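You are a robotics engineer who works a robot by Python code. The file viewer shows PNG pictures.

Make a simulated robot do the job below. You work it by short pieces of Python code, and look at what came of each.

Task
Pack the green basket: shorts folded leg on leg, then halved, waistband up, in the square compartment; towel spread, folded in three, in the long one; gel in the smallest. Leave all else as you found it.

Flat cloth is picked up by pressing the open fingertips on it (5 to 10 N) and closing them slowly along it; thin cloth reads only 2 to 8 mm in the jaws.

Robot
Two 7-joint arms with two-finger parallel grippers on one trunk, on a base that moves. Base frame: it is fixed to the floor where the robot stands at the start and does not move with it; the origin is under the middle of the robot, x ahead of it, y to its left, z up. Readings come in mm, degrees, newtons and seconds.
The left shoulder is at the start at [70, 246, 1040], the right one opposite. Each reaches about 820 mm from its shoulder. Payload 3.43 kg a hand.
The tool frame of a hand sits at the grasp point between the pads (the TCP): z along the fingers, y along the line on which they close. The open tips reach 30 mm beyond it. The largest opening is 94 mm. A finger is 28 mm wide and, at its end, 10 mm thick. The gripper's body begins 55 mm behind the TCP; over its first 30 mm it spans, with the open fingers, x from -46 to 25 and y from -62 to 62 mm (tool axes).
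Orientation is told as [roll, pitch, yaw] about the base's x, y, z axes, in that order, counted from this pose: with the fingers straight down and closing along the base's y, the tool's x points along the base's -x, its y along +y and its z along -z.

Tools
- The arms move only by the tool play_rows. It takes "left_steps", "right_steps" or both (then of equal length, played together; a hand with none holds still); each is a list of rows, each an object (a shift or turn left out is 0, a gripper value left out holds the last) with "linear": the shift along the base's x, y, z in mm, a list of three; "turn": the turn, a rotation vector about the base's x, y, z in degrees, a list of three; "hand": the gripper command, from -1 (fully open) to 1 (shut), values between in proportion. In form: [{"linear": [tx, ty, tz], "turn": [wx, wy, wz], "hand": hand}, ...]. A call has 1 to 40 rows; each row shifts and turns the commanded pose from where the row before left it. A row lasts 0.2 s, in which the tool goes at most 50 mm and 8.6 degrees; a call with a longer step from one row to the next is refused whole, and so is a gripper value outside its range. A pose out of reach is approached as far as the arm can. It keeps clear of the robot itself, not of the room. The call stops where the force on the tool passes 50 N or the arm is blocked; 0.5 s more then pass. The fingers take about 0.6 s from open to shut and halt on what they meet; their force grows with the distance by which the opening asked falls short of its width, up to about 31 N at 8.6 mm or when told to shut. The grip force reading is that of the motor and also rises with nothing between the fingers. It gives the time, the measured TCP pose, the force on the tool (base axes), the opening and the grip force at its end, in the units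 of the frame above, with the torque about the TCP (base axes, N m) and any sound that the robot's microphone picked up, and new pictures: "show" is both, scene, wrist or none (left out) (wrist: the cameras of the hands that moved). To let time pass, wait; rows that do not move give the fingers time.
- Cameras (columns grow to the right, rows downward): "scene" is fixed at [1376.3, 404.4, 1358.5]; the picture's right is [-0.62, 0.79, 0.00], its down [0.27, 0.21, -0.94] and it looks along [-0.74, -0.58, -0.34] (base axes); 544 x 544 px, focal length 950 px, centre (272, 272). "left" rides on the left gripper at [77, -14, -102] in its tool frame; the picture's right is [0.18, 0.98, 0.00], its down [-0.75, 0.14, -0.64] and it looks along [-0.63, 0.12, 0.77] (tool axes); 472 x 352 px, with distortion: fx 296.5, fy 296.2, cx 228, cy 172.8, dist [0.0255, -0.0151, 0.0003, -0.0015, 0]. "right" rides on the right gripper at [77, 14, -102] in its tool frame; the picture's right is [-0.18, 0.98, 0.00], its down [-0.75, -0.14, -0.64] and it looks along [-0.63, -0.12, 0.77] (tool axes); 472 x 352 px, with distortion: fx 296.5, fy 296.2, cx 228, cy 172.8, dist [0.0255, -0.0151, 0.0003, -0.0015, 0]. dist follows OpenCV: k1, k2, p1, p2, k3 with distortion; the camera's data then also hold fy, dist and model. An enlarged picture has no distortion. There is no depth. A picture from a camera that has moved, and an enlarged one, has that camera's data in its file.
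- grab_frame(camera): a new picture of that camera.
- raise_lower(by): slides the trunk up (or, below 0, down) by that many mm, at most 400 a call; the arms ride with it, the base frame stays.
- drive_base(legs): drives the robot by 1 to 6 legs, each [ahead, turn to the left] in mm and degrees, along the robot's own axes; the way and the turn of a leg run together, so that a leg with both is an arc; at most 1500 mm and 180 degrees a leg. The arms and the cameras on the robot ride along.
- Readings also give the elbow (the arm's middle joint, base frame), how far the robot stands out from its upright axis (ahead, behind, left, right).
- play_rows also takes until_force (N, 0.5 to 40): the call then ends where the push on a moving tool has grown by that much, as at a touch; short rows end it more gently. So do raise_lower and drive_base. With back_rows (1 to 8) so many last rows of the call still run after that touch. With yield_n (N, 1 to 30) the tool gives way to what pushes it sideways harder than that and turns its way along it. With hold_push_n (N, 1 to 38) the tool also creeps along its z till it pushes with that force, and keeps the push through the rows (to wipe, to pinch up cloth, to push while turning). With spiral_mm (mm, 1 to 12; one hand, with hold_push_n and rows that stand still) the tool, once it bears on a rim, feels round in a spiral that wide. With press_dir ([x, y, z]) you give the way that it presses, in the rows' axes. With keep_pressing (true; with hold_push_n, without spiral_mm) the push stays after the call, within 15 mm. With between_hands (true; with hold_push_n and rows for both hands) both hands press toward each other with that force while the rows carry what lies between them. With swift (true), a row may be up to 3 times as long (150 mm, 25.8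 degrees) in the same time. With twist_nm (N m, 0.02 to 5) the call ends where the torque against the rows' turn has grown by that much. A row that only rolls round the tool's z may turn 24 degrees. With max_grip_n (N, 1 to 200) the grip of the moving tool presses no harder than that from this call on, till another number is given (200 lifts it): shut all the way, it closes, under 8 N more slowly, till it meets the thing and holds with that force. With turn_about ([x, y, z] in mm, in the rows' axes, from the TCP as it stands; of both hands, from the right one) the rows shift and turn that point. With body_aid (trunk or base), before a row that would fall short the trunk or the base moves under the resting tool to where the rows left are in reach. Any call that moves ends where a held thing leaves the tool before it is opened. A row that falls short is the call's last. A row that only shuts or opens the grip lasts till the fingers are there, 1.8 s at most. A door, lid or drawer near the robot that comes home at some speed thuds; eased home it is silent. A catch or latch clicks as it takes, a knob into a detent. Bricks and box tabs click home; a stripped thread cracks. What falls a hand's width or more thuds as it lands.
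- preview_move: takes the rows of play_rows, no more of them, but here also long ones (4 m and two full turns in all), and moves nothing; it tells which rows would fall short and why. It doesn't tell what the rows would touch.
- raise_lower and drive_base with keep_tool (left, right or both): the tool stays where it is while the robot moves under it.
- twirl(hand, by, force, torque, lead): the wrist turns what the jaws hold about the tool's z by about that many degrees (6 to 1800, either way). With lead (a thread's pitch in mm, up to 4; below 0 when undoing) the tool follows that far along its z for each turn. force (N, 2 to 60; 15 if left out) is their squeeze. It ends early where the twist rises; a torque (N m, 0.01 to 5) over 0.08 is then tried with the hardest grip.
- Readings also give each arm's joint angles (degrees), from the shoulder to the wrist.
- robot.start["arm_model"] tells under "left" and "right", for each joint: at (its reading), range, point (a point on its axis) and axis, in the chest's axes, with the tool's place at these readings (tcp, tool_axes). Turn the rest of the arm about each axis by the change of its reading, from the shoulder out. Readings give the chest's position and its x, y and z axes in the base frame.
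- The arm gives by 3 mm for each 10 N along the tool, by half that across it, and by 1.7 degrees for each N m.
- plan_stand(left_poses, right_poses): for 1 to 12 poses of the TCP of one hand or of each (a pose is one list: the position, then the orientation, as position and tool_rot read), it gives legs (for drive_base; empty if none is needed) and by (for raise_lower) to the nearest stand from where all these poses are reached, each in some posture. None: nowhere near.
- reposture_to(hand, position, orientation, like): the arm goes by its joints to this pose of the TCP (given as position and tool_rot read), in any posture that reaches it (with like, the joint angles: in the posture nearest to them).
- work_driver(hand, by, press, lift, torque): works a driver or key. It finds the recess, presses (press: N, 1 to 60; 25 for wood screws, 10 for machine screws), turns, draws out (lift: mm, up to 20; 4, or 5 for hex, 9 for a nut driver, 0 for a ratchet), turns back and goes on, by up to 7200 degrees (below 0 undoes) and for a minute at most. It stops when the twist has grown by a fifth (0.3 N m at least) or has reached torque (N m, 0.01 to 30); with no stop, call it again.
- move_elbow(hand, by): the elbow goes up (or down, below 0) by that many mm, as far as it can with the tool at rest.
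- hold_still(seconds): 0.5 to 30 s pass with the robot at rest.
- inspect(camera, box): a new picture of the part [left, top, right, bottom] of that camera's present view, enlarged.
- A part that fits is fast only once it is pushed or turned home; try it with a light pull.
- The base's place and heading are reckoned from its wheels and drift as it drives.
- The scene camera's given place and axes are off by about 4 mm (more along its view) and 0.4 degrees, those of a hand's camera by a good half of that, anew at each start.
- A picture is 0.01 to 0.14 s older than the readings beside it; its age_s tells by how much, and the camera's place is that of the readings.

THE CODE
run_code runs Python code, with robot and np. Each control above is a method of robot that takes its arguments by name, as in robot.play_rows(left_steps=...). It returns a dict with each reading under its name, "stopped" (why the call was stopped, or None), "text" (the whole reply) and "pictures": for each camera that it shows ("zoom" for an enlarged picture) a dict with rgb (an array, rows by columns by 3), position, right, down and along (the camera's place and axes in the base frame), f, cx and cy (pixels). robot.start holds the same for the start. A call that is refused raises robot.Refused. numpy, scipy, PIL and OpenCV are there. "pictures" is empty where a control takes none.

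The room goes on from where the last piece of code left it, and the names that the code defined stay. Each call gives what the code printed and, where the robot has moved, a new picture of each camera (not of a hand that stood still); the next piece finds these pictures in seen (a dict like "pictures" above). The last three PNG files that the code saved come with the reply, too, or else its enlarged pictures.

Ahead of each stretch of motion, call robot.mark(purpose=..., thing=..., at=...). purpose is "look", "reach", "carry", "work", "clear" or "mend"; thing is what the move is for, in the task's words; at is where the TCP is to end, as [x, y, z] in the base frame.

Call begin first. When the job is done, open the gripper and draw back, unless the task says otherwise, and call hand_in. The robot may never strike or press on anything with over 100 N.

Request:
begin()

```text
The code runs in /workdir/runs/start0.
t: 0.0
left_position: [483.3, -10.2, 1101.9]
left_tool_rot: [0.0, 0.0, 0.0]
left_wrist_force: [0.0, 0.0, 0.0]
left_torque: [0.0, 0.0, 0.0]
left_finger_gap: 94.1
left_finger_force: 0.0
left_joint angles: [153.1, -5.7, 40.1, 69.4, 19.8, -104.2, 72.2]
left_elbow: [220.0, 198.0, 1285.0]
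right_position: [350.9, -489.4, 1009.5]
right_tool_rot: [0.0, -0.1, 0.1]
right_wrist_force: [0.0, 0.0, 0.0]
right_torque: [0.0, 0.0, 0.0]
right_finger_gap: 94.1
right_finger_force: 0.2
right_joint angles: [76.4, 100.3, 128.8, 111.1, -18.1, -147.6, 73.9]
right_elbow: [46.0, -535.0, 1065.0]
trunk travel left (down, up): [-620.0, 220.0]
robot x, y, heading: [-1.6, -3.2, -0.0]
stands out: [540.0, 270.0, 310.0, 600.0]
chest position: [0.1, -0.2, 1040.2]
chest axes: [[1.0, 0.0, -0.0001], [0.0, 1.0, 0.0002], [0.0001, -0.0002, 1.0]]
at 0 s; pictures: scene, right, left
```

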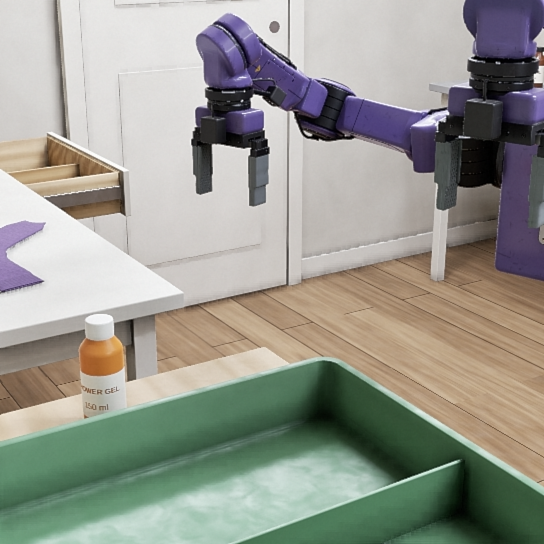

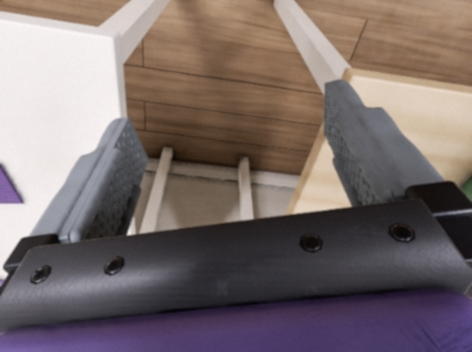

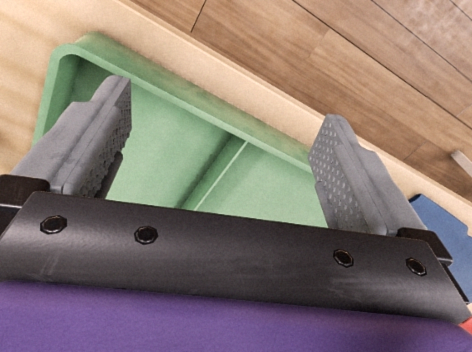

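```python
import numpy as np, cv2, json
from PIL import Image
s=robot.start
print(s.keys())
for k,v in s.items():
    if k not in('pictures','text'): print(k,v)
for c,p in s['pictures'].items():
    print(c,{k:(v if k!='rgb' else v.shape) for k,v in p.items()})
for c,p in s['pictures'].items():
    Image.fromarray(p['rgb']).resize((p['rgb'].shape[1]*2,p['rgb'].shape[0]*2),Image.LANCZOS).save(f's_{c}.png')
```

```text
dict_keys(['stopped', 'text', 't', 'left_position', 'left_tool_rot', 'left_wrist_force', 'left_torque', 'left_finger_gap', 'left_finger_force', 'left_joint angles', 'left_elbow', 'right_position', 'right_tool_rot', 'right_wrist_force', 'right_torque', 'right_finger_gap', 'right_finger_force', 'right_joint angles', 'right_elbow', 'trunk travel left (down, up)', 'robot x, y, heading', 'stands out', 'chest position', 'chest axes', 'pictures', 'arm_model'])
stopped None
t 0.0
left_position [483.3, -10.2, 1101.9]
left_tool_rot [0.0, 0.0, 0.0]
left_wrist_force [0.0, 0.0, 0.0]
left_torque [0.0, 0.0, 0.0]
left_finger_gap 94.1
left_finger_force 0.0
left_joint angles [153.1, -5.7, 40.1, 69.4, 19.8, -104.2, 72.2]
left_elbow [220.0, 198.0, 1285.0]
right_position [350.9, -489.4, 1009.5]
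right_tool_rot [0.0, -0.1, 0.1]
right_wrist_force [0.0, 0.0, 0.0]
right_torque [0.0, 0.0, 0.0]
right_finger_gap 94.1
right_finger_force 0.2
right_joint angles [76.4, 100.3, 128.8, 111.1, -18.1, -147.6, 73.9]
right_elbow [46.0, -535.0, 1065.0]
trunk travel left (down, up) [-620.0, 220.0]
robot x, y, heading [-1.6, -3.2, -0.0]
stands out [540.0, 270.0, 310.0, 600.0]
chest position [0.1, -0.2, 1040.2]
chest axes [[1.0, 0.0, -0.0001], [0.0, 1.0, 0.0002], [0.0001, -0.0002, 1.0]]
arm_model {'left': {'at': [153.07, -5.73, 40.05, 69.37, 19.8, -104.22, 72.22], 'range': [[-66.0, 170.0], [-23.0, 147.0], [-147.0, 147.0], [2.0, 144.0], [-164.0, 164.0], [-164.0, 164.0], [-172.0, 172.0]], 'point': [[69.9, 177.3, 0.0], [69.9, 246.5, 0.0], [109.0, 237.8, 77.1], [219.7, 198.6, 244.9], [307.9, 134.7, 266.8], [483.0, -9.6, 251.9], [483.1, -9.7, 196.9]], 'axis': [[0.0, -1.0, 0.0002], [-0.8916, 0.0001, 0.4528], [-0.4506, 0.0997, -0.8872], [0.6084, 0.7616, -0.2234], [-0.7702, 0.6344, 0.0654], [-0.8247, -0.2644, 0.4999], [-0.0004, 0.0005, 1.0]], 'slides': [False, False, False, False, False, False, False], 'tcp': [483.1, -9.7, 61.9], 'tool_axes': [[-1.0, -0.0003, -0.0004], [-0.0003, 1.0, -0.0005], [0.0004, -0.0005, -1.0]]}, 'right': {'at': [76.37, 100.3, 128.85, 111.09, -18.07, -147.63, 73.86], 'range': [[-66.0, 170.0], [-23.0, 147.0], [-147.0, 147.0], [2.0, 144.0], [-164.0, 164.0], [-164.0, 164.0], [-172.0, 172.0]], 'point': [[69.9, -176.8, 0.1], [69.9, -246.1, 0.1], [54.8, -331.5, 3.8], [46.1, -535.1, 25.1], [146.6, -539.8, 72.1], [350.2, -488.8, 159.7], [350.3, -488.8, 104.7]], 'axis': [[0.0, -1.0, 0.0002], [-0.2356, -0.0002, -0.9719], [-0.1737, -0.9839, 0.0423], [-0.4163, 0.1123, 0.9022], [0.8952, 0.2242, 0.3852], [0.8332, -0.2403, -0.498], [0.0024, -0.0006, -1.0]], 'slides': [False, False,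 False, False, False, False, False], 'tcp': [350.7, -488.9, -30.3], 'tool_axes': [[-1.0, -0.0009, -0.0024], [-0.0009, 1.0, -0.0006], [0.0024, -0.0006, -1.0]]}}
scene {'position': array([1376.3,  404.4, 1358.5]), 'right': array([-0.6185,  0.7858,  0.    ]), 'down': array([ 0.2697,  0.2123, -0.9393]), 'along': array([-0.738 , -0.581 , -0.3432]), 'f': 949.7, 'cx': 272.0, 'cy': 272.0, 'age_s': 0.098, 'rgb': (544, 544, 3)}
right {'position': array([ 274.2, -473.9, 1111.5]), 'right': array([0.1853, 0.9827, 0.0012]), 'down': array([ 0.7533, -0.1428,  0.642 ]), 'along': array([ 0.631 , -0.1181, -0.7667]), 'f': 296.5, 'cx': 228.0, 'cy': 172.8, 'fy': 296.2, 'dist': array([ 0.0255, -0.0151,  0.0003, -0.0015,  0.    ]), 'model': 'radial', 'age_s': 0.095, 'rgb': (352, 472, 3)}
left {'position': array([ 407.2,  -24.3, 1203.9]), 'right': array([-0.1822,  0.9833,  0.0017]), 'down': array([0.7549, 0.1388, 0.641 ]), 'along': array([ 0.63  ,  0.1181, -0.7676]), 'f': 296.5, 'cx': 228.0, 'cy': 172.8, 'fy': 296.2, 'dist': array([ 0.0255, -0.0151,  0.0003, -0.0015,  0.    ]), 'model': 'radial', 'age_s': 0.098, 'rgb': (352, 472, 3)}
at 0 s; pictures: s_scene.png, s_right.png, s_left.png
```

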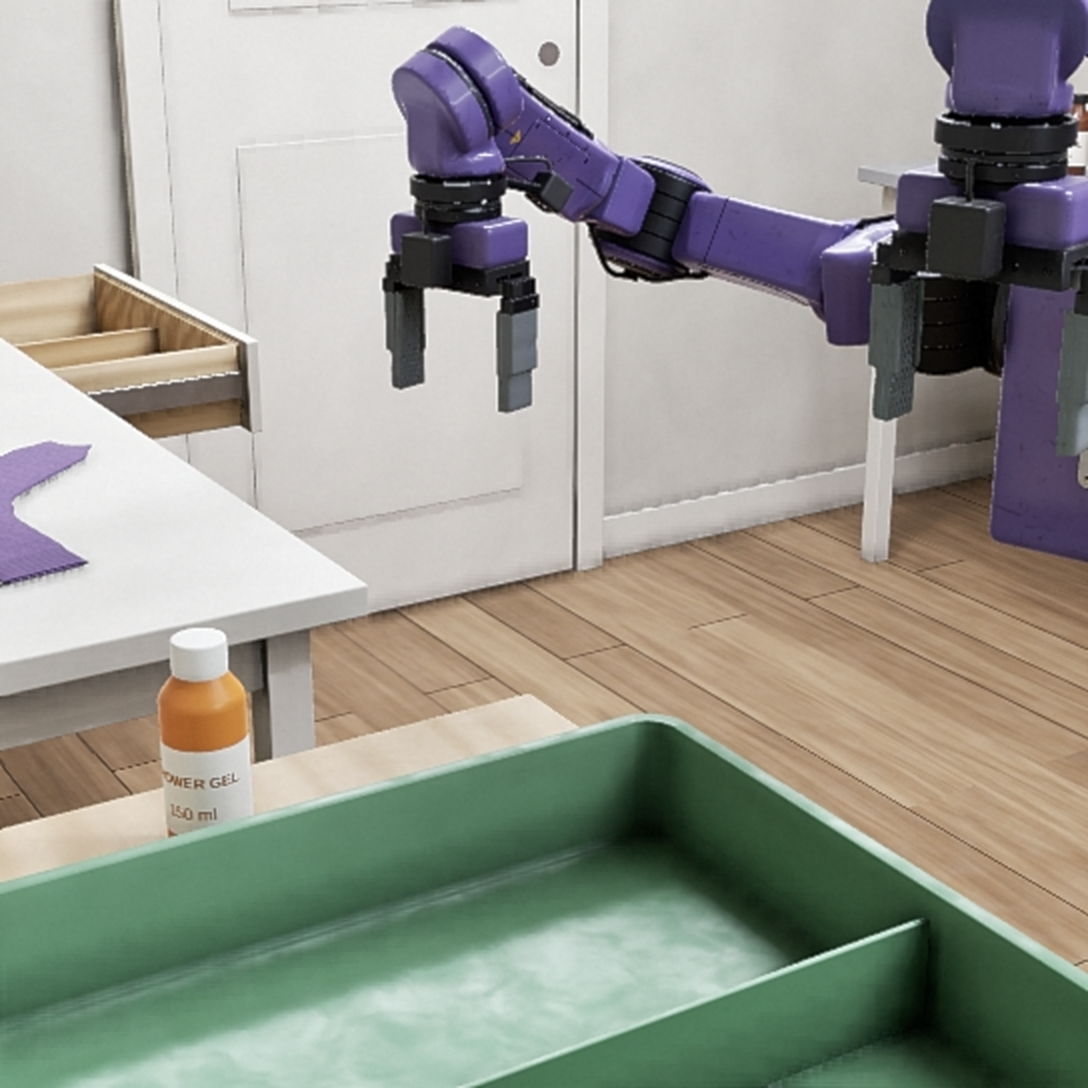

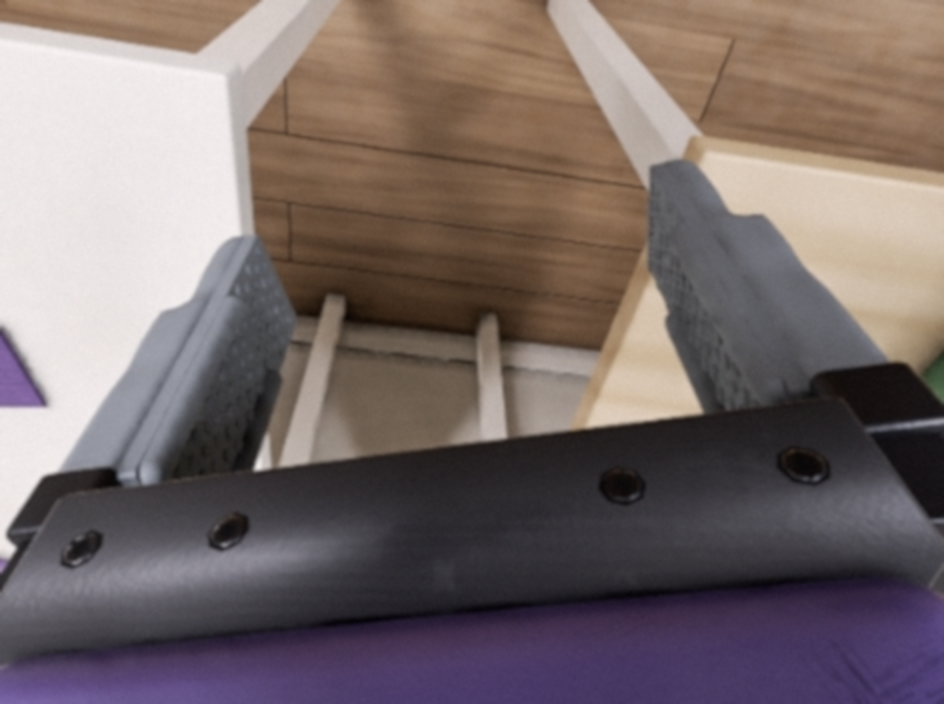

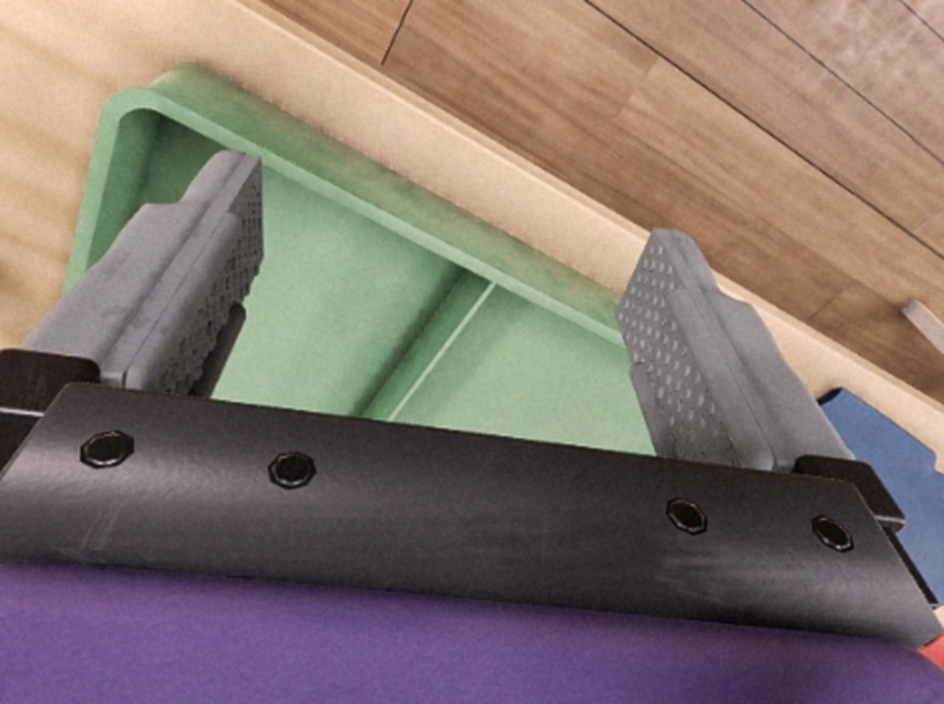

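```python
from scipy.spatial.transform import Rotation as Rot
def Kd(p):
    K=np.array([[p['f'],0,p['cx']],[0,p.get('fy',p['f']),p['cy']],[0,0,1.]])
    d=np.array(p.get('dist',np.zeros(5)),float)
    return K,d
def Rc(p): return np.array([p['right'],p['down'],p['along']],float)
def ray(p,u,v):
    K,d=Kd(p)
    x,y=cv2.undistortPoints(np.array([[[u,v]]],float),K,d)[0,0]
    r=Rc(p).T@np.array([x,y,1.]); return np.array(p['position'],float),r/np.linalg.norm(r)
def onz(p,u,v,z):
    o,r=ray(p,u,v); return o+r*(z-o[2])/r[2]
def proj(p,P):
    P=np.atleast_2d(np.array(P,float)); K,d=Kd(p)
    Q=(P-np.array(p['position']))@Rc(p).T
    uv,_=cv2.projectPoints(Q,np.zeros(3),np.zeros(3),K,d); return uv[:,0]
def tri(*obs):
    A=np.zeros((3,3));b=np.zeros(3);rs=[]
    for p,u,v in obs:
        o,r=ray(p,u,v);M=np.eye(3)-np.outer(r,r);A+=M;b+=M@o;rs.append((o,M))
    X=np.linalg.solve(A,b); return X.round(1),[round(float(np.linalg.norm(M@(X-o))),1) for o,M in rs]
np.set_printoptions(suppress=True,precision=1,linewidth=160)
P0=s['pictures']
print('wood corner',tri((P0['scene'],265,347),(P0['right'],351,77)))
print('white corner',tri((P0['scene'],184,293),(P0['right'],113,36)))
print('basket corner',tri((P0['scene'],326,358),(P0['left'],60,47)))
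print('basket divider',tri((P0['scene'],461,460),(P0['left'],247,142)))
print('purple corner',tri((P0['scene'],44,281),(P0['right'],23,203)))
```

```text
wood corner (array([ 421.9, -363.7,  798.1]), [3.3, 3.3])
white corner (array([ 336.3, -599. ,  797.8]), [2.3, 2.3])
basket corner (array([ 536.5, -176.8,  878.6]), [1.3, 1.3])
basket divider (array([624.9,  45.6, 865.8]), [2.6, 2.6])
purple corner (array([ 489. , -768.1,  835.9]), [14.3, 14.3])
at 0 s; pictures: none, as the robot has not moved
```

```python
for nm,c,pts,z in [('wood front edge','left',[(121,0),(325,116),(472,205)],798),('wood right edge','right',[(349,77),(325,122),(292,213)],798),('wood front r','right',[(351,77),(471,96)],798),('wood right edge','scene',[(265,347),(0,415),(290,363)],798),
 ('white','scene',[(184,293),(0,335),(0,170)],798),('white','right',[(113,36),(0,18),(120,116)],798),('purple','scene',[(44,281),(0,292),(7,252),(46,222),(24,221),(0,228)],800),('purple','right',[(23,203),(0,163),(0,281)],800),
 ('blue','left',[(421,194),(409,200),(468,226),(467,300)],800),('red','left',[(465,325)],800),('basket','scene',[(326,358),(0,444),(543,484)],879),('div','scene',[(461,460),(236,543)],866),('bask','left',[(60,47),(310,165),(35,135)],879),('drawer','scene',[(50,133),(128,171)],780),('gel top','scene',[(99,318)],940)]:
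    print(nm,[onz(P0[c],u,v,z).round().tolist() for u,v in pts])
```

```text
wood front edge [[499.0, -136.0, 798.0], [602.0, 164.0, 798.0], [735.0, 521.0, 798.0]]
wood right edge [[424.0, -368.0, 798.0], [475.0, -393.0, 798.0], [631.0, -440.0, 798.0]]
wood front r [[424.0, -366.0, 798.0], [472.0, -232.0, 798.0]]
wood right edge [[420.0, -361.0, 798.0], [775.0, -491.0, 798.0], [440.0, -302.0, 798.0]]
white [[337.0, -595.0, 798.0], [626.0, -690.0, 798.0], [12.0, -1513.0, 798.0]]
white [[338.0, -601.0, 798.0], [303.0, -699.0, 798.0], [422.0, -631.0, 798.0]]
purple [[445.0, -813.0, 800.0], [522.0, -829.0, 800.0], [390.0, -985.0, 800.0], [226.0, -1077.0, 800.0], [249.0, -1117.0, 800.0], [308.0, -1116.0, 800.0]]
purple [[531.0, -830.0, 800.0], [458.0, -813.0, 800.0], [717.0, -1005.0, 800.0]]
blue [[724.0, 404.0, 800.0], [743.0, 391.0, 800.0], [790.0, 554.0, 800.0], [1066.0, 765.0, 800.0]]
red [[1206.0, 866.0, 800.0]]
basket [[538.0, -175.0, 879.0], [898.0, -313.0, 879.0], [635.0, 136.0, 879.0]]
div [[625.0, 48.0, 866.0], [863.0, -39.0, 866.0]]
bask [[537.0, -178.0, 879.0], [639.0, 136.0, 879.0], [656.0, -228.0, 879.0]]
drawer [[-403.0, -1833.0, 780.0], [-224.0, -1314.0, 780.0]]
gel top [[717.0, -364.0, 940.0]]
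at 0 s; pictures: none, as the robot has not moved
```

```python
a=robot.inspect(camera='scene',box=[0,120,200,320])
b=robot.inspect(camera='left',box=[352,170,472,352])
c=robot.inspect(camera='scene',box=[30,290,170,430])
print(a['text'])
```

```text
2.72 times; it has an f, cx and cy of its own
at 0 s; pictures: 002_zoom.png, 003_zoom.png, 004_zoom.png
```

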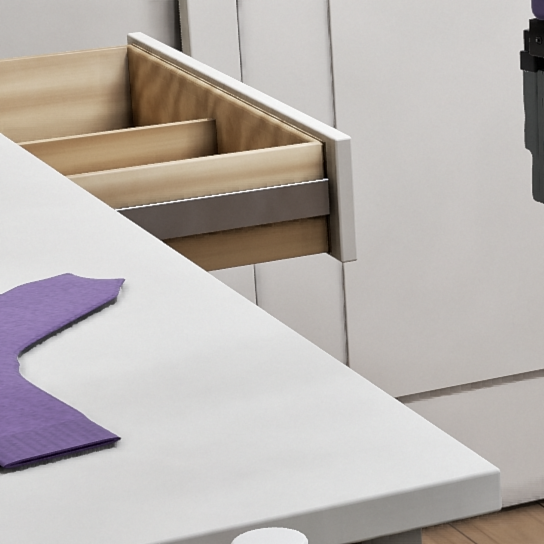

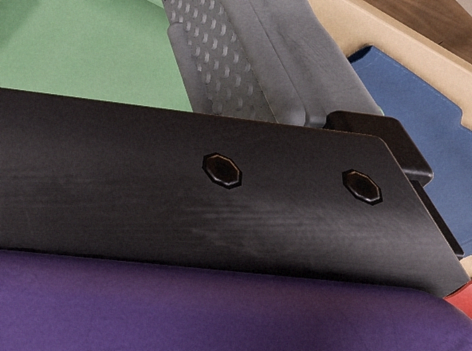

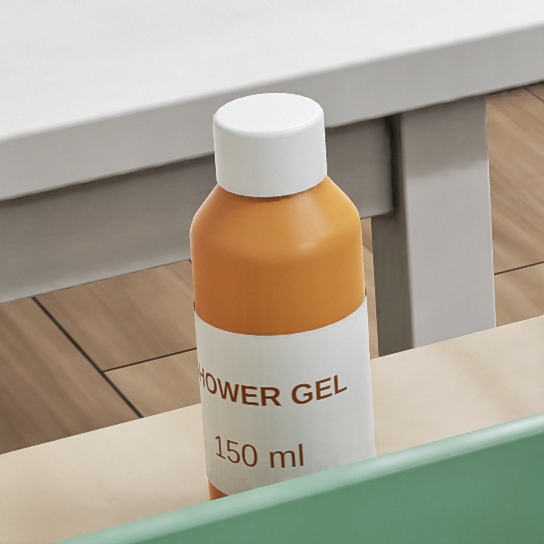

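```python
R0=np.diag([-1.,1,-1])
def Rm(rpy): return Rot.from_euler('xyz',rpy,degrees=True).as_matrix()@R0
def rpy_of(R): return Rot.from_matrix(R@R0.T).as_euler('xyz',degrees=True)
ST=dict(s)
def upd(r,show=True):
    global ST
    for k,v in r.items():
        if k not in('pictures','text'): ST[k]=v
    if show:
        print('t',r.get('t'),'stopped',r.get('stopped'))
        for h in('left','right'):
            if h+'_position' in r: print(' ',h,r[h+'_position'],r[h+'_tool_rot'],'F',r[h+'_wrist_force'],'gap',r[h+'_finger_gap'],'grip',r[h+'_finger_force'],'elb',r.get(h+'_elbow'),'q',r.get(h+'_joint angles'))
    return r
def pose(h): return np.array(ST[h+'_position'],float),Rm(ST[h+'_tool_rot'])
def rows_from(poses,hands=None):
    rows=[]
    for i in range(1,len(poses)):
        (p0,Ra),(p1,Rb)=poses[i-1],poses[i]
        r={'linear':[float(x) for x in p1-p0],'turn':[float(x) for x in Rot.from_matrix(Rb@Ra.T).as_rotvec(degrees=True)]}
        if hands is not None and hands[i-1] is not None: r['hand']=float(hands[i-1])
        rows.append(r)
    return rows
def ease(n):
    # trapezoid speed profile, n rows -> fractions 0..1
    v=np.ones(n)
    if n>=4: v[0]=.5;v[-1]=.5
    return np.r_[0,np.cumsum(v)/v.sum()]
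def need(a,b,v=45,w=8):
    d=np.linalg.norm(b[0]-a[0]);an=np.degrees(Rot.from_matrix(b[1]@a[1].T).magnitude())
    m=max(d/v,an/w); n=int(np.ceil(m))
    return max(1,n+1 if n>=3 else n)
def lerp(a,b,t):
    rv=Rot.from_matrix(b[1]@a[1].T).as_rotvec()
    return a[0]+(b[0]-a[0])*t,Rot.from_rotvec(rv*t).as_matrix()@a[1]
def line(a,b,n): return [lerp(a,b,t) for t in ease(n)]
def PZ(p,rpy): return np.array(p,float),Rm(rpy)
tgt=PZ([420,300,1390],[0,0,20])
a=pose('left');n=need(a,tgt)
rows=rows_from(line(a,tgt,n))
print(robot.preview_move(left_steps=rows)['text'])
```

```text
left hand would fall short: row 8, 9, 10, 11 (row 8: joint 1, 6 at its end (1 is at the shoulder); short by 8.0 mm and 0.0 degrees; the last pose is in reach with the trunk moved by 100.0 mm; with body_aid the robot looks for a place from which the rows are in reach)
at 0 s; pictures: scene
```

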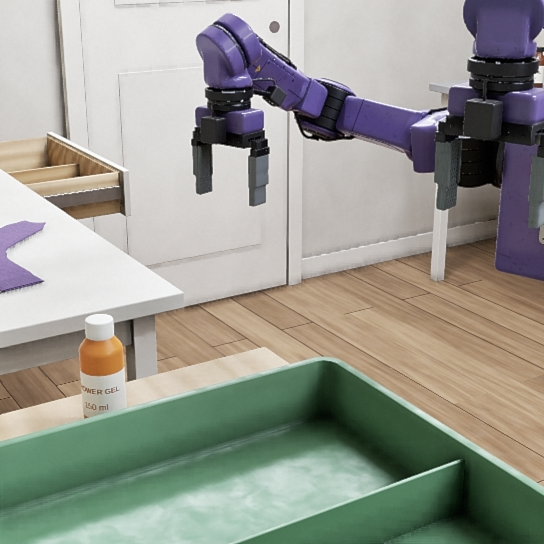

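```python
def go(left=None,right=None,lh=None,rh=None,v=45,w=8,n=None,check=True,quiet=False,**kw):
    T={h:t for h,t in(('left',left),('right',right)) if t is not None}
    if n is None: n=max(need(pose(h),t,v,w) for h,t in T.items())
    args={}
    for h,t in T.items():
        hv={'left':lh,'right':rh}[h]
        args[h+'_steps']=rows_from(line(pose(h),t,n),[hv]*n)
    if check:
        tx=robot.preview_move(**args)['text']
        if 'fall short' in tx and 'no row' not in tx.lower():
            print('PREVIEW',tx);return None
    return upd(robot.play_rows(**args,**kw),not quiet)
robot.mark(purpose='look',thing='shorts and towel',at=[450,330,1400])
upd(robot.raise_lower(by=150))
tgt=PZ([450,330,1400],[0,-20,12])
a=pose('left');n=need(a,tgt)
print(robot.preview_move(left_steps=rows_from(line(a,tgt,n)))['text'])
r=go(left=tgt)
```

```text
t 2.5 stopped None
  left [483.5, -10.8, 1251.6] [0.0, 0.0, 0.0] F [-0.1, 0.4, -0.1] gap 94.1 grip 0.0 elb [220.0, 198.0, 1435.0] q [153.0, -5.7, 40.1, 69.4, 19.7, -104.2, 72.3]
  right [350.9, -489.8, 1158.5] [0.0, -0.1, 0.0] F [0.4, 0.1, 0.2] gap 94.1 grip 0.1 elb [46.0, -534.9, 1215.0] q [76.8, 100.4, 128.3, 111.2, -18.3, -147.4, 73.7]
every row is in reach
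t 5.0 stopped None
  left [450.0, 330.8, 1400.4] [0.2, -20.0, 11.9] F [-1.0, 0.5, -0.7] gap 94.1 grip 0.0 elb [146.0, 448.0, 1385.0] q [163.1, 49.0, 58.0, 83.3, -11.1, -136.6, 90.4]
  right [350.9, -489.5, 1159.1] [0.0, -0.1, 0.0] F [0.2, 0.3, 0.4] gap 94.1 grip 0.0 elb [46.0, -535.0, 1214.0] q [76.7, 100.3, 128.6, 111.1, -18.0, -147.8, 74.0]
at 5 s; pictures: scene, right, left
```

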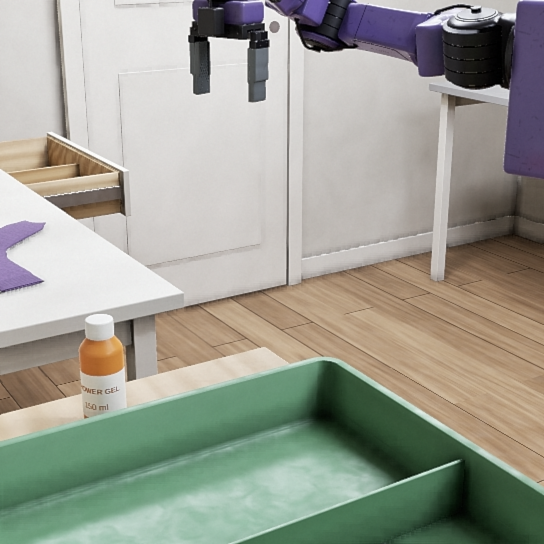

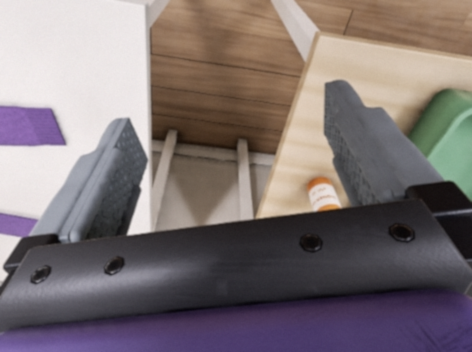

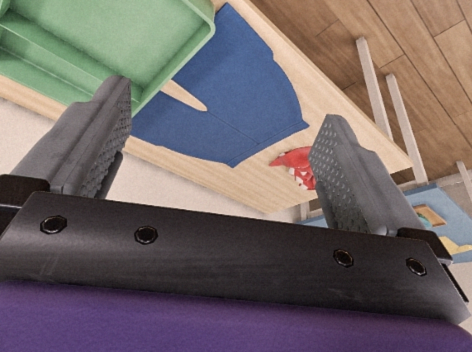

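```python
TH=np.radians(-19.5)
U=np.array([np.cos(TH),np.sin(TH),0]);Wv=np.array([-np.sin(TH),np.cos(TH),0])
def B(u,w,z): return U*u+Wv*w+np.array([0,0,z])
def T(p): p=np.array(p,float); return np.array([p@U,p@Wv,p[2]])
ZT=798
def ortho(p,u0,u1,w0,w1,z=None,sc=1.0,grid=100,name=None):
    # picture: up = +u (away), left = +w
    z=ZT if z is None else z
    H=int((u1-u0)*sc);Wd=int((w1-w0)*sc)
    uu=u1-(np.arange(H)+.5)/sc;ww=w1-(np.arange(Wd)+.5)/sc
    G=uu[:,None,None]*U+ww[None,:,None]*Wv+np.array([0,0,z])
    Q=(G-np.array(p['position']))@Rc(p).T
    K,d=Kd(p);zz=np.maximum(Q[...,2],1e-3);x=Q[...,0]/zz;y=Q[...,1]/zz
    r2=x*x+y*y;bad=(r2>1.6)|(Q[...,2]<=0)
    f=1+d[0]*r2+d[1]*r2*r2
    xd=x*f+2*d[2]*x*y+d[3]*(r2+2*x*x);yd=y*f+d[2]*(r2+2*y*y)+2*d[3]*x*y
    mx=K[0,0]*xd+K[0,2];my=K[1,1]*yd+K[1,2];mx[bad]=-9;my[bad]=-9
    im=cv2.remap(p['rgb'],mx.astype(np.float32),my.astype(np.float32),cv2.INTER_CUBIC)
    if name:
        g=im.copy()
        if grid:
            o=g.copy()
            for u in range(int(np.ceil(u0/grid)*grid),int(u1)+1,grid):
                y=int(round((u1-u)*sc));cv2.line(o,(0,y),(Wd,y),(255,255,0),1)
            for w in range(int(np.ceil(w0/grid)*grid),int(w1)+1,grid):
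                x=int(round((w1-w)*sc));cv2.line(o,(x,0),(x,H),(255,255,0),1)
            g=cv2.addWeighted(g,.65,o,.35,0)
            for u in range(int(np.ceil(u0/grid)*grid),int(u1)+1,grid):
                y=int(round((u1-u)*sc));cv2.putText(g,str(u),(2,y-2),0,.4,(255,0,255),1)
            for w in range(int(np.ceil(w0/grid)*grid),int(w1)+1,grid):
                x=int(round((w1-w)*sc));cv2.putText(g,str(w),(x+2,12),0,.4,(255,0,255),1)
        Image.fromarray(g).save(name)
    return im
def zoom(c,box): return robot.inspect(camera=c,box=box)['pictures']['zoom']
L1=seen['left'];R1=seen['right']
z1=zoom('left',[100,0,340,180]);z2=zoom('left',[250,110,370,220])
ortho(L1,400,1400,-100,1900,sc=.6,name='o1.png')
Image.fromarray(z1['rgb']).resize((944,704),Image.LANCZOS).save('z1.png');Image.fromarray(z2['rgb']).save('z2.png')
```

```text
at 5 s; pictures: o1.png, z1.png, z2.png
```

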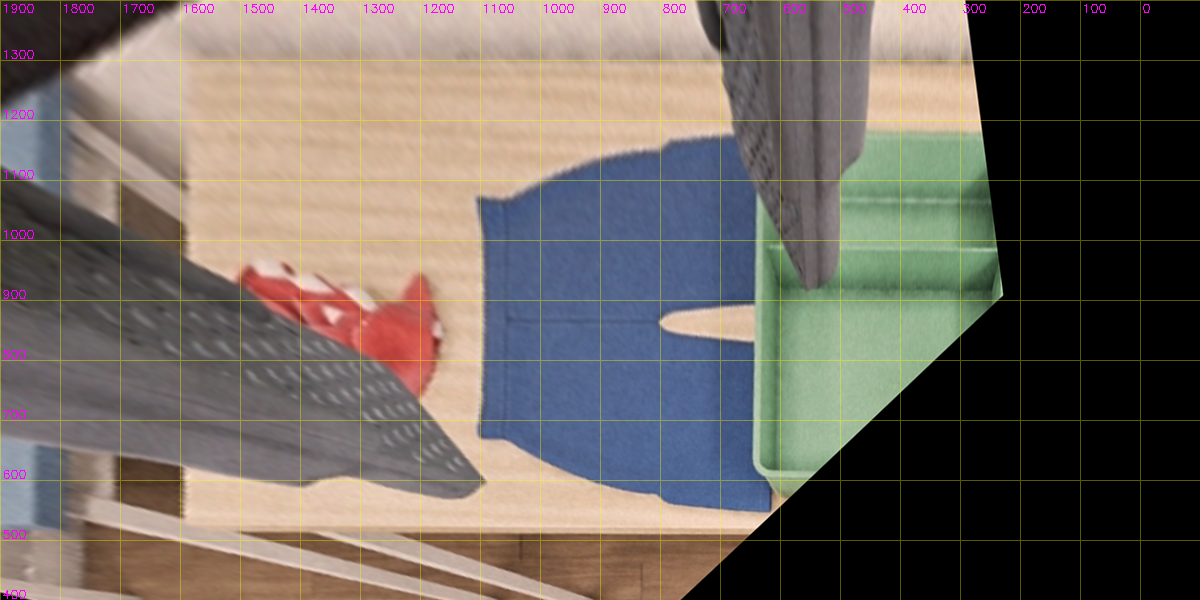

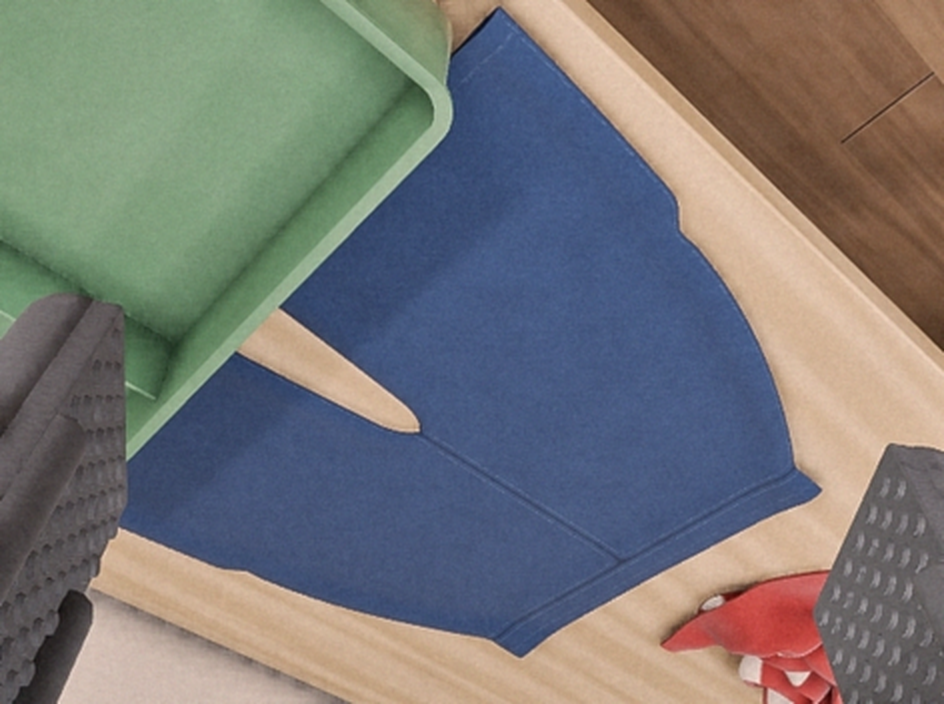

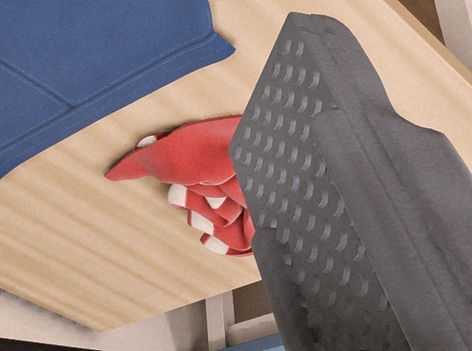

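```python
def TT(p,u,v,z=None,k=1): return T(onz(p,u/k,v/k,ZT if z is None else z)).round()
for nm,(u,v) in dict(hem_near=(499,8),bump=(680,232),waistband_near_low=(795,468),waist_near=(822,490),waist_far=(522,657),wb_far_low=(495,638),crotch=(420,432),wb_mid=(621,561),bump_far=(245,571)).items():
    print(nm,TT(z1,u,v,801,2))
print('rim corner',TT(z1,452,112,879,2),TT(z1,130,458,879,2),TT(z1,365,0,879,2),'inner',TT(z1,436,108,879,2),TT(z1,322,0,879,2),TT(z1,128,428,879,2))
print('div',TT(z1,155,398,866,2),TT(z1,5,318,866,2))
ortho(L1,500,1150,100,700,z=879,sc=1.5,grid=50,name='o1.png')
YAW=-19.5
def PT(u,w,z,tilt=0,yaw=0,roll=0):
    # tilt>0: fingers point away from the robot
    R=Rot.from_euler('z',YAW,degrees=True).as_matrix()@Rot.from_euler('y',-tilt,degrees=True).as_matrix()@Rot.from_euler('x',roll,degrees=True).as_matrix()@Rot.from_euler('z',yaw,degrees=True).as_matrix()@R0
    return B(u,w,z),R
def L6(P): return [float(x) for x in np.r_[P[0],rpy_of(P[1])]]
for uu,tl in[(900,0),(1000,0),(1060,0),(1100,0),(1160,0),(1160,30),(1250,0)]:
    r=robot.plan_stand(left_poses=[L6(PT(uu-100,1070,830,tl))],right_poses=[L6(PT(uu,650,830,tl))])
    print(uu,tl,r['text'])
# trunk box bottom in the start picture
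for x in(50,100,150):
    o,d=ray(P0['scene'],497,268);print((o+d*(x-o[0])/d[0]).round())
```

```text
hem_near [545. 617. 801.]
bump [576. 808. 801.]
waistband_near_low [ 668. 1061.  801.]
waist_near [ 669. 1102.  801.]
waist_far [1070. 1110.  801.]
wb_far_low [1062. 1063.  801.]
crotch [861. 804. 801.]
wb_mid [ 867. 1056.  801.]
bump_far [1151.  804.  801.]
rim corner [570. 610. 879.] [975. 612. 879.] [552. 538. 879.] inner [574. 602. 879.] [568. 522. 879.] [943. 595. 879.]
div [913. 599. 866.] [915. 485. 866.]
900 0 legs: [[0.0, 32.0], [707.5, 0.0], [0.0, -32.0]]
by: 0.0
1000 0 legs: [[0.0, 29.1], [772.2, 0.0], [0.0, -29.1]]
by: 0.0
1060 0 legs: [[0.0, 38.7], [960.5, 0.0], [0.0, -38.7]]
by: 0.0
1100 0 legs: [[0.0, 35.0], [915.5, 0.0], [0.0, -50.0]]
by: -100.0
1160 0 legs: [[0.0, 35.0], [915.5, 0.0], [0.0, -50.0]]
by: -100.0
1160 30 legs: [[0.0, 38.7], [960.5, 0.0], [0.0, -38.7]]
by: -100.0
1250 0 legs: None
by: None
[  50. -188.  850.]
[ 100. -166.  870.]
[ 150. -144.  889.]
at 5 s; pictures: scene, o1.png
```

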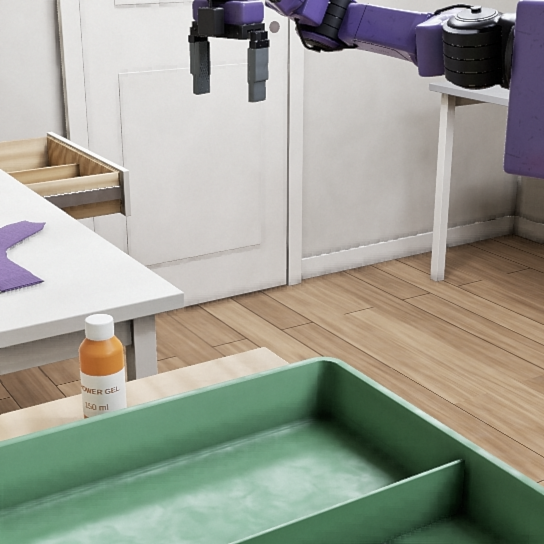

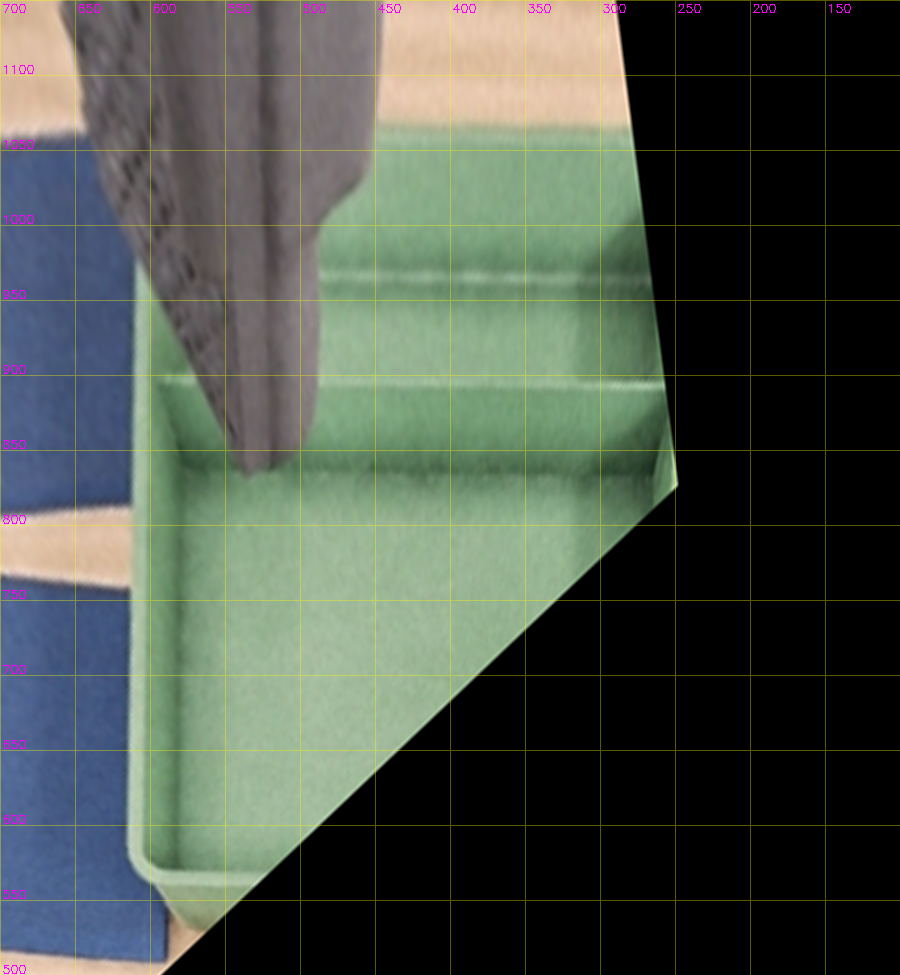

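```python
from scipy.optimize import least_squares
AM=s['arm_model']
def fk(h,q,full=False):
    m=AM[h];R=np.eye(3);t=np.zeros(3);pts=[]
    for i in range(7):
        p=np.array(m['point'][i]);a=np.array(m['axis'][i]);a=a/np.linalg.norm(a)
        pts.append(R@p+t)
        Ri=Rot.from_rotvec(a*np.radians(q[i]-m['at'][i])).as_matrix()
        t=R@(p-Ri@p)+t;R=R@Ri
    P=R@np.array(m['tcp'])+t;Rt=R@np.array(m['tool_axes']).T
    return (P,Rt,pts) if full else (P,Rt)
def ik(h,P,R,q0,wq=.02):
    lo,hi=np.array(AM[h]['range']).T;q0=np.clip(np.array(q0,float),lo+3.1,hi-3.1)
    def f(q):
        p,r=fk(h,q);return np.r_[p-P,Rot.from_matrix(r@R.T).as_rotvec(degrees=True)*4,wq*(q-q0)]
    o=least_squares(f,q0,bounds=(lo+3,hi-3));return o.x,np.linalg.norm(o.fun[:6])
def inchest(Pose,stand):
    u,w,hd,cz=stand;Rz=Rot.from_euler('z',YAW+hd,degrees=True).as_matrix()
    return Rz.T@(Pose[0]-B(u,w,cz)),Rz.T@Pose[1]
def chain(h,poses,stand,q0):
    for P in poses:
        p,R=inchest(P,stand);q0,e=ik(h,p,R,q0);pts=fk(h,q0,True)[2]
        print(h,T(P[0]).round(),'rel',p.round(),'err',round(e,1),'q',q0.round(),'elbow',pts[3].round(),'d',round(np.linalg.norm(pts[5]-pts[1])))
    return q0
print(fk('left',ST['left_joint angles'])[0],np.array(ST['left_position'])-ST['chest position'],ST['stands out'])
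qn=[90,60,90,90,0,-120,80]
for stand in[(370,830,8,1090),(350,830,8,1090)]:
  for tl in(20,30):
    print(stand,tl)
    chain('left',[PT(1045,1080,828,tl)],stand,qn);chain('right',[PT(1155,655,828,tl)],stand,qn)
for stand in[(370,830,8,1260),(250,815,8,1260),(250,815,8,1190)]:
    print(stand)
    chain('left',[PT(865,1080,1000,45),PT(690,1080,840,65)],stand,qn);chain('right',[PT(865,655,1100,45),PT(570,655,840,65)],stand,qn)
```

```text
[449.7 331.3 210.4] [449.7 331.1 210.6] [480.0, 270.0, 520.0, 600.0]
(370, 830, 8, 1090) 20
left [1045. 1080.  828.] rel [ 703.  154. -262.] err 0.0 q [ 89.  20.  75.  55. -72. -69.  49.] elbow [351. 320. -12.] d 581
right [1155.  655.  828.] rel [ 753. -283. -262.] err 0.1 q [ 87.  12.  62.  20. -50. -69.  35.] elbow [ 358. -281.  -27.] d 625
(370, 830, 8, 1090) 30
left [1045. 1080.  828.] rel [ 703.  154. -262.] err 0.0 q [ 87.  27.  78.  67. -90. -61.  57.] elbow [340. 353. -21.] d 554
right [1155.  655.  828.] rel [ 753. -283. -262.] err 0.0 q [ 90.  25.  68.  46. -77. -56.  50.] elbow [ 343. -346.  -13.] d 597
(350, 830, 8, 1090) 20
left [1045. 1080.  828.] rel [ 723.  151. -262.] err 0.0 q [ 90.  14.  71.  44. -66. -68.  42.] elbow [357. 290. -12.] d 601
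right [1155.  655.  828.] rel [ 773. -285. -262.] err 14.4 q [ 85.   8.  58.  11. -44. -68.  30.] elbow [ 358. -260.  -39.] d 627
(350, 830, 8, 1090) 30
left [1045. 1080.  828.] rel [ 723.  151. -262.] err 0.0 q [ 88.  22.  74.  59. -85. -58.  52.] elbow [348. 330. -16.] d 573
right [1155.  655.  828.] rel [ 773. -285. -262.] err 0.0 q [ 89.  17.  62.  31. -64. -54.  40.] elbow [ 354. -307.  -21.] d 617
(370, 830, 8, 1260)
left [ 865. 1080. 1000.] rel [ 525.  179. -260.] err 0.0 q [  70.   60.   88.  124. -133.  -71.   92.] elbow [229. 483. -58.] d 349
left [ 690. 1080.  840.] rel [ 352.  203. -420.] err 44.6 q [  78.   33.   28.  125. -161. -112.  169.] elbow [309. 392. -79.] d 345
right [ 865.  655. 1100.] rel [ 466. -242. -160.] err 2.2 q [  84.   75.   91.  141. -111.  -93.  108.] elbow [ 175. -517.  -11.] d 268
right [570. 655. 840.] rel [ 174. -201. -420.] err 70.7 q [  31.   45.   56.  130. -161. -145.  169.] elbow [ 168. -435. -198.] d 320
(250, 815, 8, 1260)
left [ 865. 1080. 1000.] rel [ 646.  177. -260.] err 0.0 q [  75.   46.   89.   96. -125.  -59.   77.] elbow [285. 433. -58.] d 463
left [ 690. 1080.  840.] rel [ 473.  201. -420.] err 35.6 q [  89.   24.   25.  111. -161.  -90.  169.] elbow [339. 352. -32.] d 405
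right [ 865.  655. 1100.] rel [ 587. -244. -160.] err 0.0 q [  84.   60.   92.  115. -112.  -83.   95.] elbow [ 239. -483.  -15.] d 385
right [570. 655. 840.] rel [ 295. -203. -420.] err 34.4 q [  52.   44.   49.  126. -161. -129.  169.] elbow [ 234. -433. -151.] d 339
(250, 815, 8, 1190)
left [ 865. 1080. 1000.] rel [ 646.  177. -190.] err 0.0 q [  82.   48.   91.  100. -114.  -66.   75.] elbow [285. 441. -30.] d 449
left [ 690. 1080.  840.] rel [ 473.  201. -350.] err 24.3 q [ 102.   28.   22.  123. -161.  -90.  169.] elbow [332. 371.  28.] d 353
right [ 865.  655. 1100.] rel [ 587. -244.  -90.] err 0.0 q [  91.   60.   96.  115. -100.  -91.   93.] elbow [ 240. -482.    7.] d 387
right [570. 655. 840.] rel [ 295. -203. -350.] err 19.3 q [  59.   51.   47.  139. -161. -134.  169.] elbow [ 229. -457. -121.] d 278
at 5 s; pictures: none, as the robot has not moved
```

```python
def stand():
    x,y,h=ST['robot x, y, heading'];t=T([x,y,0]);return np.array([t[0],t[1],h-YAW,ST['chest position'][2]])
robot.mark(purpose='reach',thing='shorts',at=[float(x) for x in B(1155,655,828)])
r=upd(robot.drive_base(legs=[[150*np.radians(70.5),70.5]]))
print(stand(),ST['stands out'])
```

```text
t 8.6 stopped None
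  left [-18.7, 632.3, 1401.0] [0.0, -20.0, 82.2] F [-1.1, -0.3, 1.0] gap 94.1 grip 0.1 elb [-232.0, 386.0, 1385.0] q [163.3, 49.0, 57.8, 83.3, -11.1, -136.4, 90.2]
  right [720.3, 263.3, 1159.5] [0.0, -0.1, 70.3] F [0.0, 0.4, 0.5] gap 94.1 grip 0.1 elb [661.0, -38.0, 1214.0] q [76.6, 100.1, 128.7, 110.9, -17.9, -148.0, 74.2]
[  99.3  138.5   89.7 1189.7] [480.0, 270.0, 520.0, 600.0]
at 9 s; pictures: scene, right, left
```

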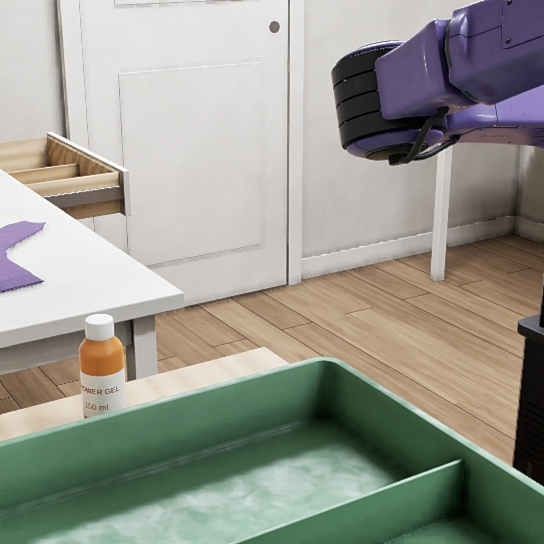

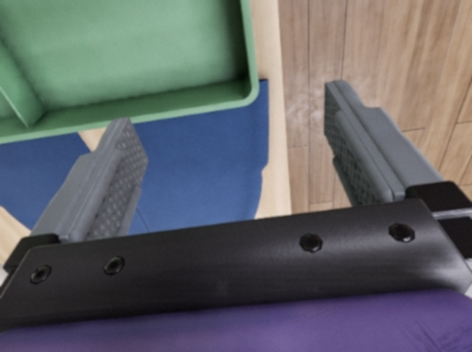

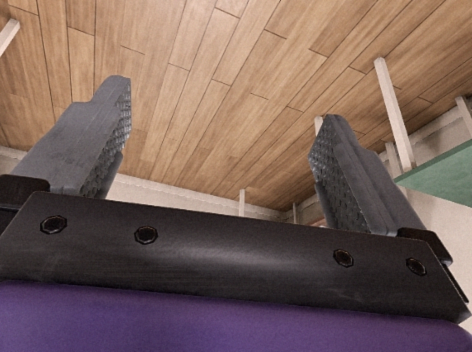

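```python
S2=seen['scene'];L2=seen['left'];R2=seen['right']
zc=zoom('scene',[424,260,544,500])
def torobot(P):
    x,y,h=ST['robot x, y, heading'];return Rot.from_euler('z',-h,degrees=True).apply(P-np.array([x,y,0]))
for px in[(518,322),(543,313),(543,331),(524,340),(514,465)]:
    o,d=ray(S2,*px);print(px,[torobot(o+d*t).round().tolist() for t in(1250,1350,1450,1550)])
print(torobot(np.array(S2['position'])))
a=ortho(L2,-700,900,0,2400,z=0,sc=.4);b=ortho(R2,-700,900,0,2400,z=0,sc=.4);c=ortho(L1,-700,900,0,2400,z=0,sc=.4)
Image.fromarray(np.where(a.sum(2,keepdims=True)>0,a,b)).save('o1.png')
ortho(R2,450,1150,350,1000,z=879,sc=1.3,grid=50,name='o2.png')
Image.fromarray(zc['rgb']).save('z1.png')
```

```text
(518, 322) [[-71.0, -204.0, 884.0], [-133.0, -136.0, 846.0], [-195.0, -67.0, 808.0], [-257.0, 1.0, 770.0]]
(543, 313) [[-52.0, -181.0, 898.0], [-113.0, -110.0, 861.0], [-174.0, -40.0, 824.0], [-235.0, 30.0, 787.0]]
(543, 331) [[-45.0, -186.0, 877.0], [-105.0, -116.0, 838.0], [-166.0, -46.0, 800.0], [-226.0, 24.0, 761.0]]
(524, 340) [[-58.0, -204.0, 864.0], [-119.0, -136.0, 824.0], [-180.0, -67.0, 785.0], [-242.0, 1.0, 745.0]]
(514, 465) [[-8.0, -255.0, 724.0], [-66.0, -191.0, 673.0], [-123.0, -126.0, 622.0], [-180.0, -62.0, 571.0]]
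[  707.7 -1059.4  1358.5]
at 9 s; pictures: o1.png, o2.png, z1.png
```

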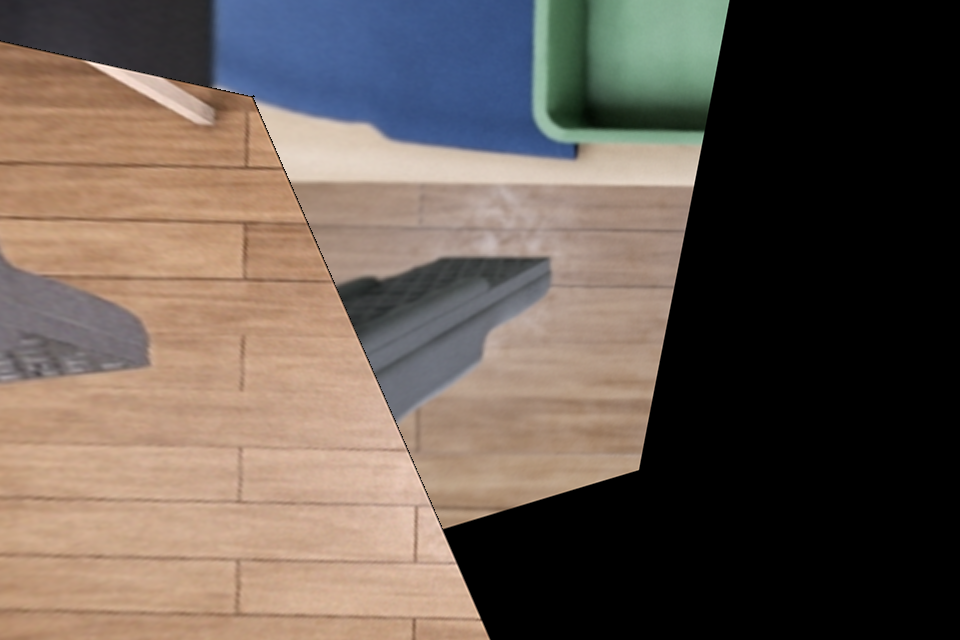

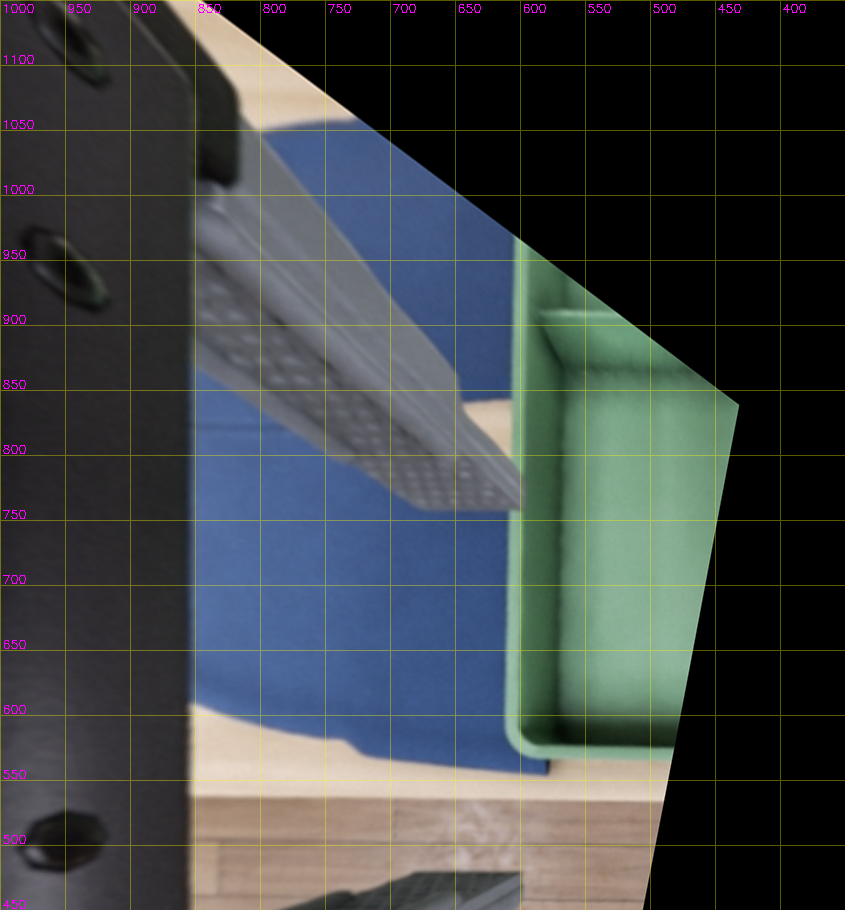

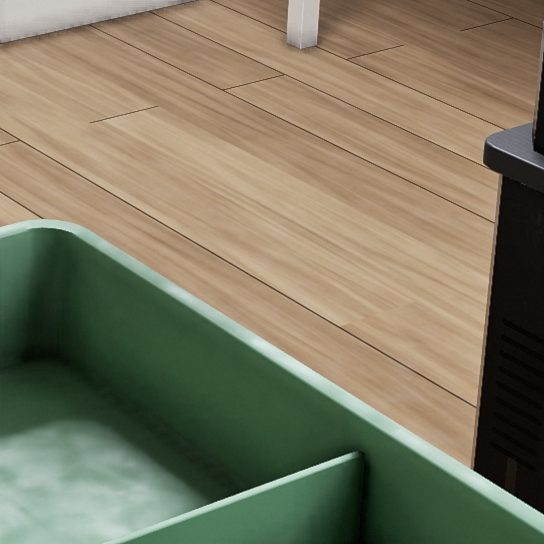

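```python
r=upd(robot.drive_base(legs=[[497,0],[180*np.radians(79.7),-79.7]]))
print(stand(),ST['stands out'])
```

```text
t 15.5 stopped None
  left [999.9, 942.8, 1400.5] [0.1, -20.0, 3.5] F [-0.4, 1.4, 0.6] gap 94.1 grip 0.0 elb [715.0, 1104.0, 1386.0] q [163.4, 48.9, 57.6, 83.3, -11.1, -136.2, 90.0]
  right [782.7, 145.7, 1158.9] [0.0, -0.1, -8.3] F [0.0, -0.4, 0.6] gap 94.1 grip 0.0 elb [475.0, 145.0, 1214.0] q [76.7, 100.1, 128.6, 111.0, -18.0, -147.9, 74.1]
[ 250.7  817.1   11.1 1189.7] [480.0, 270.0, 520.0, 600.0]
at 15 s; pictures: scene, right, left
```

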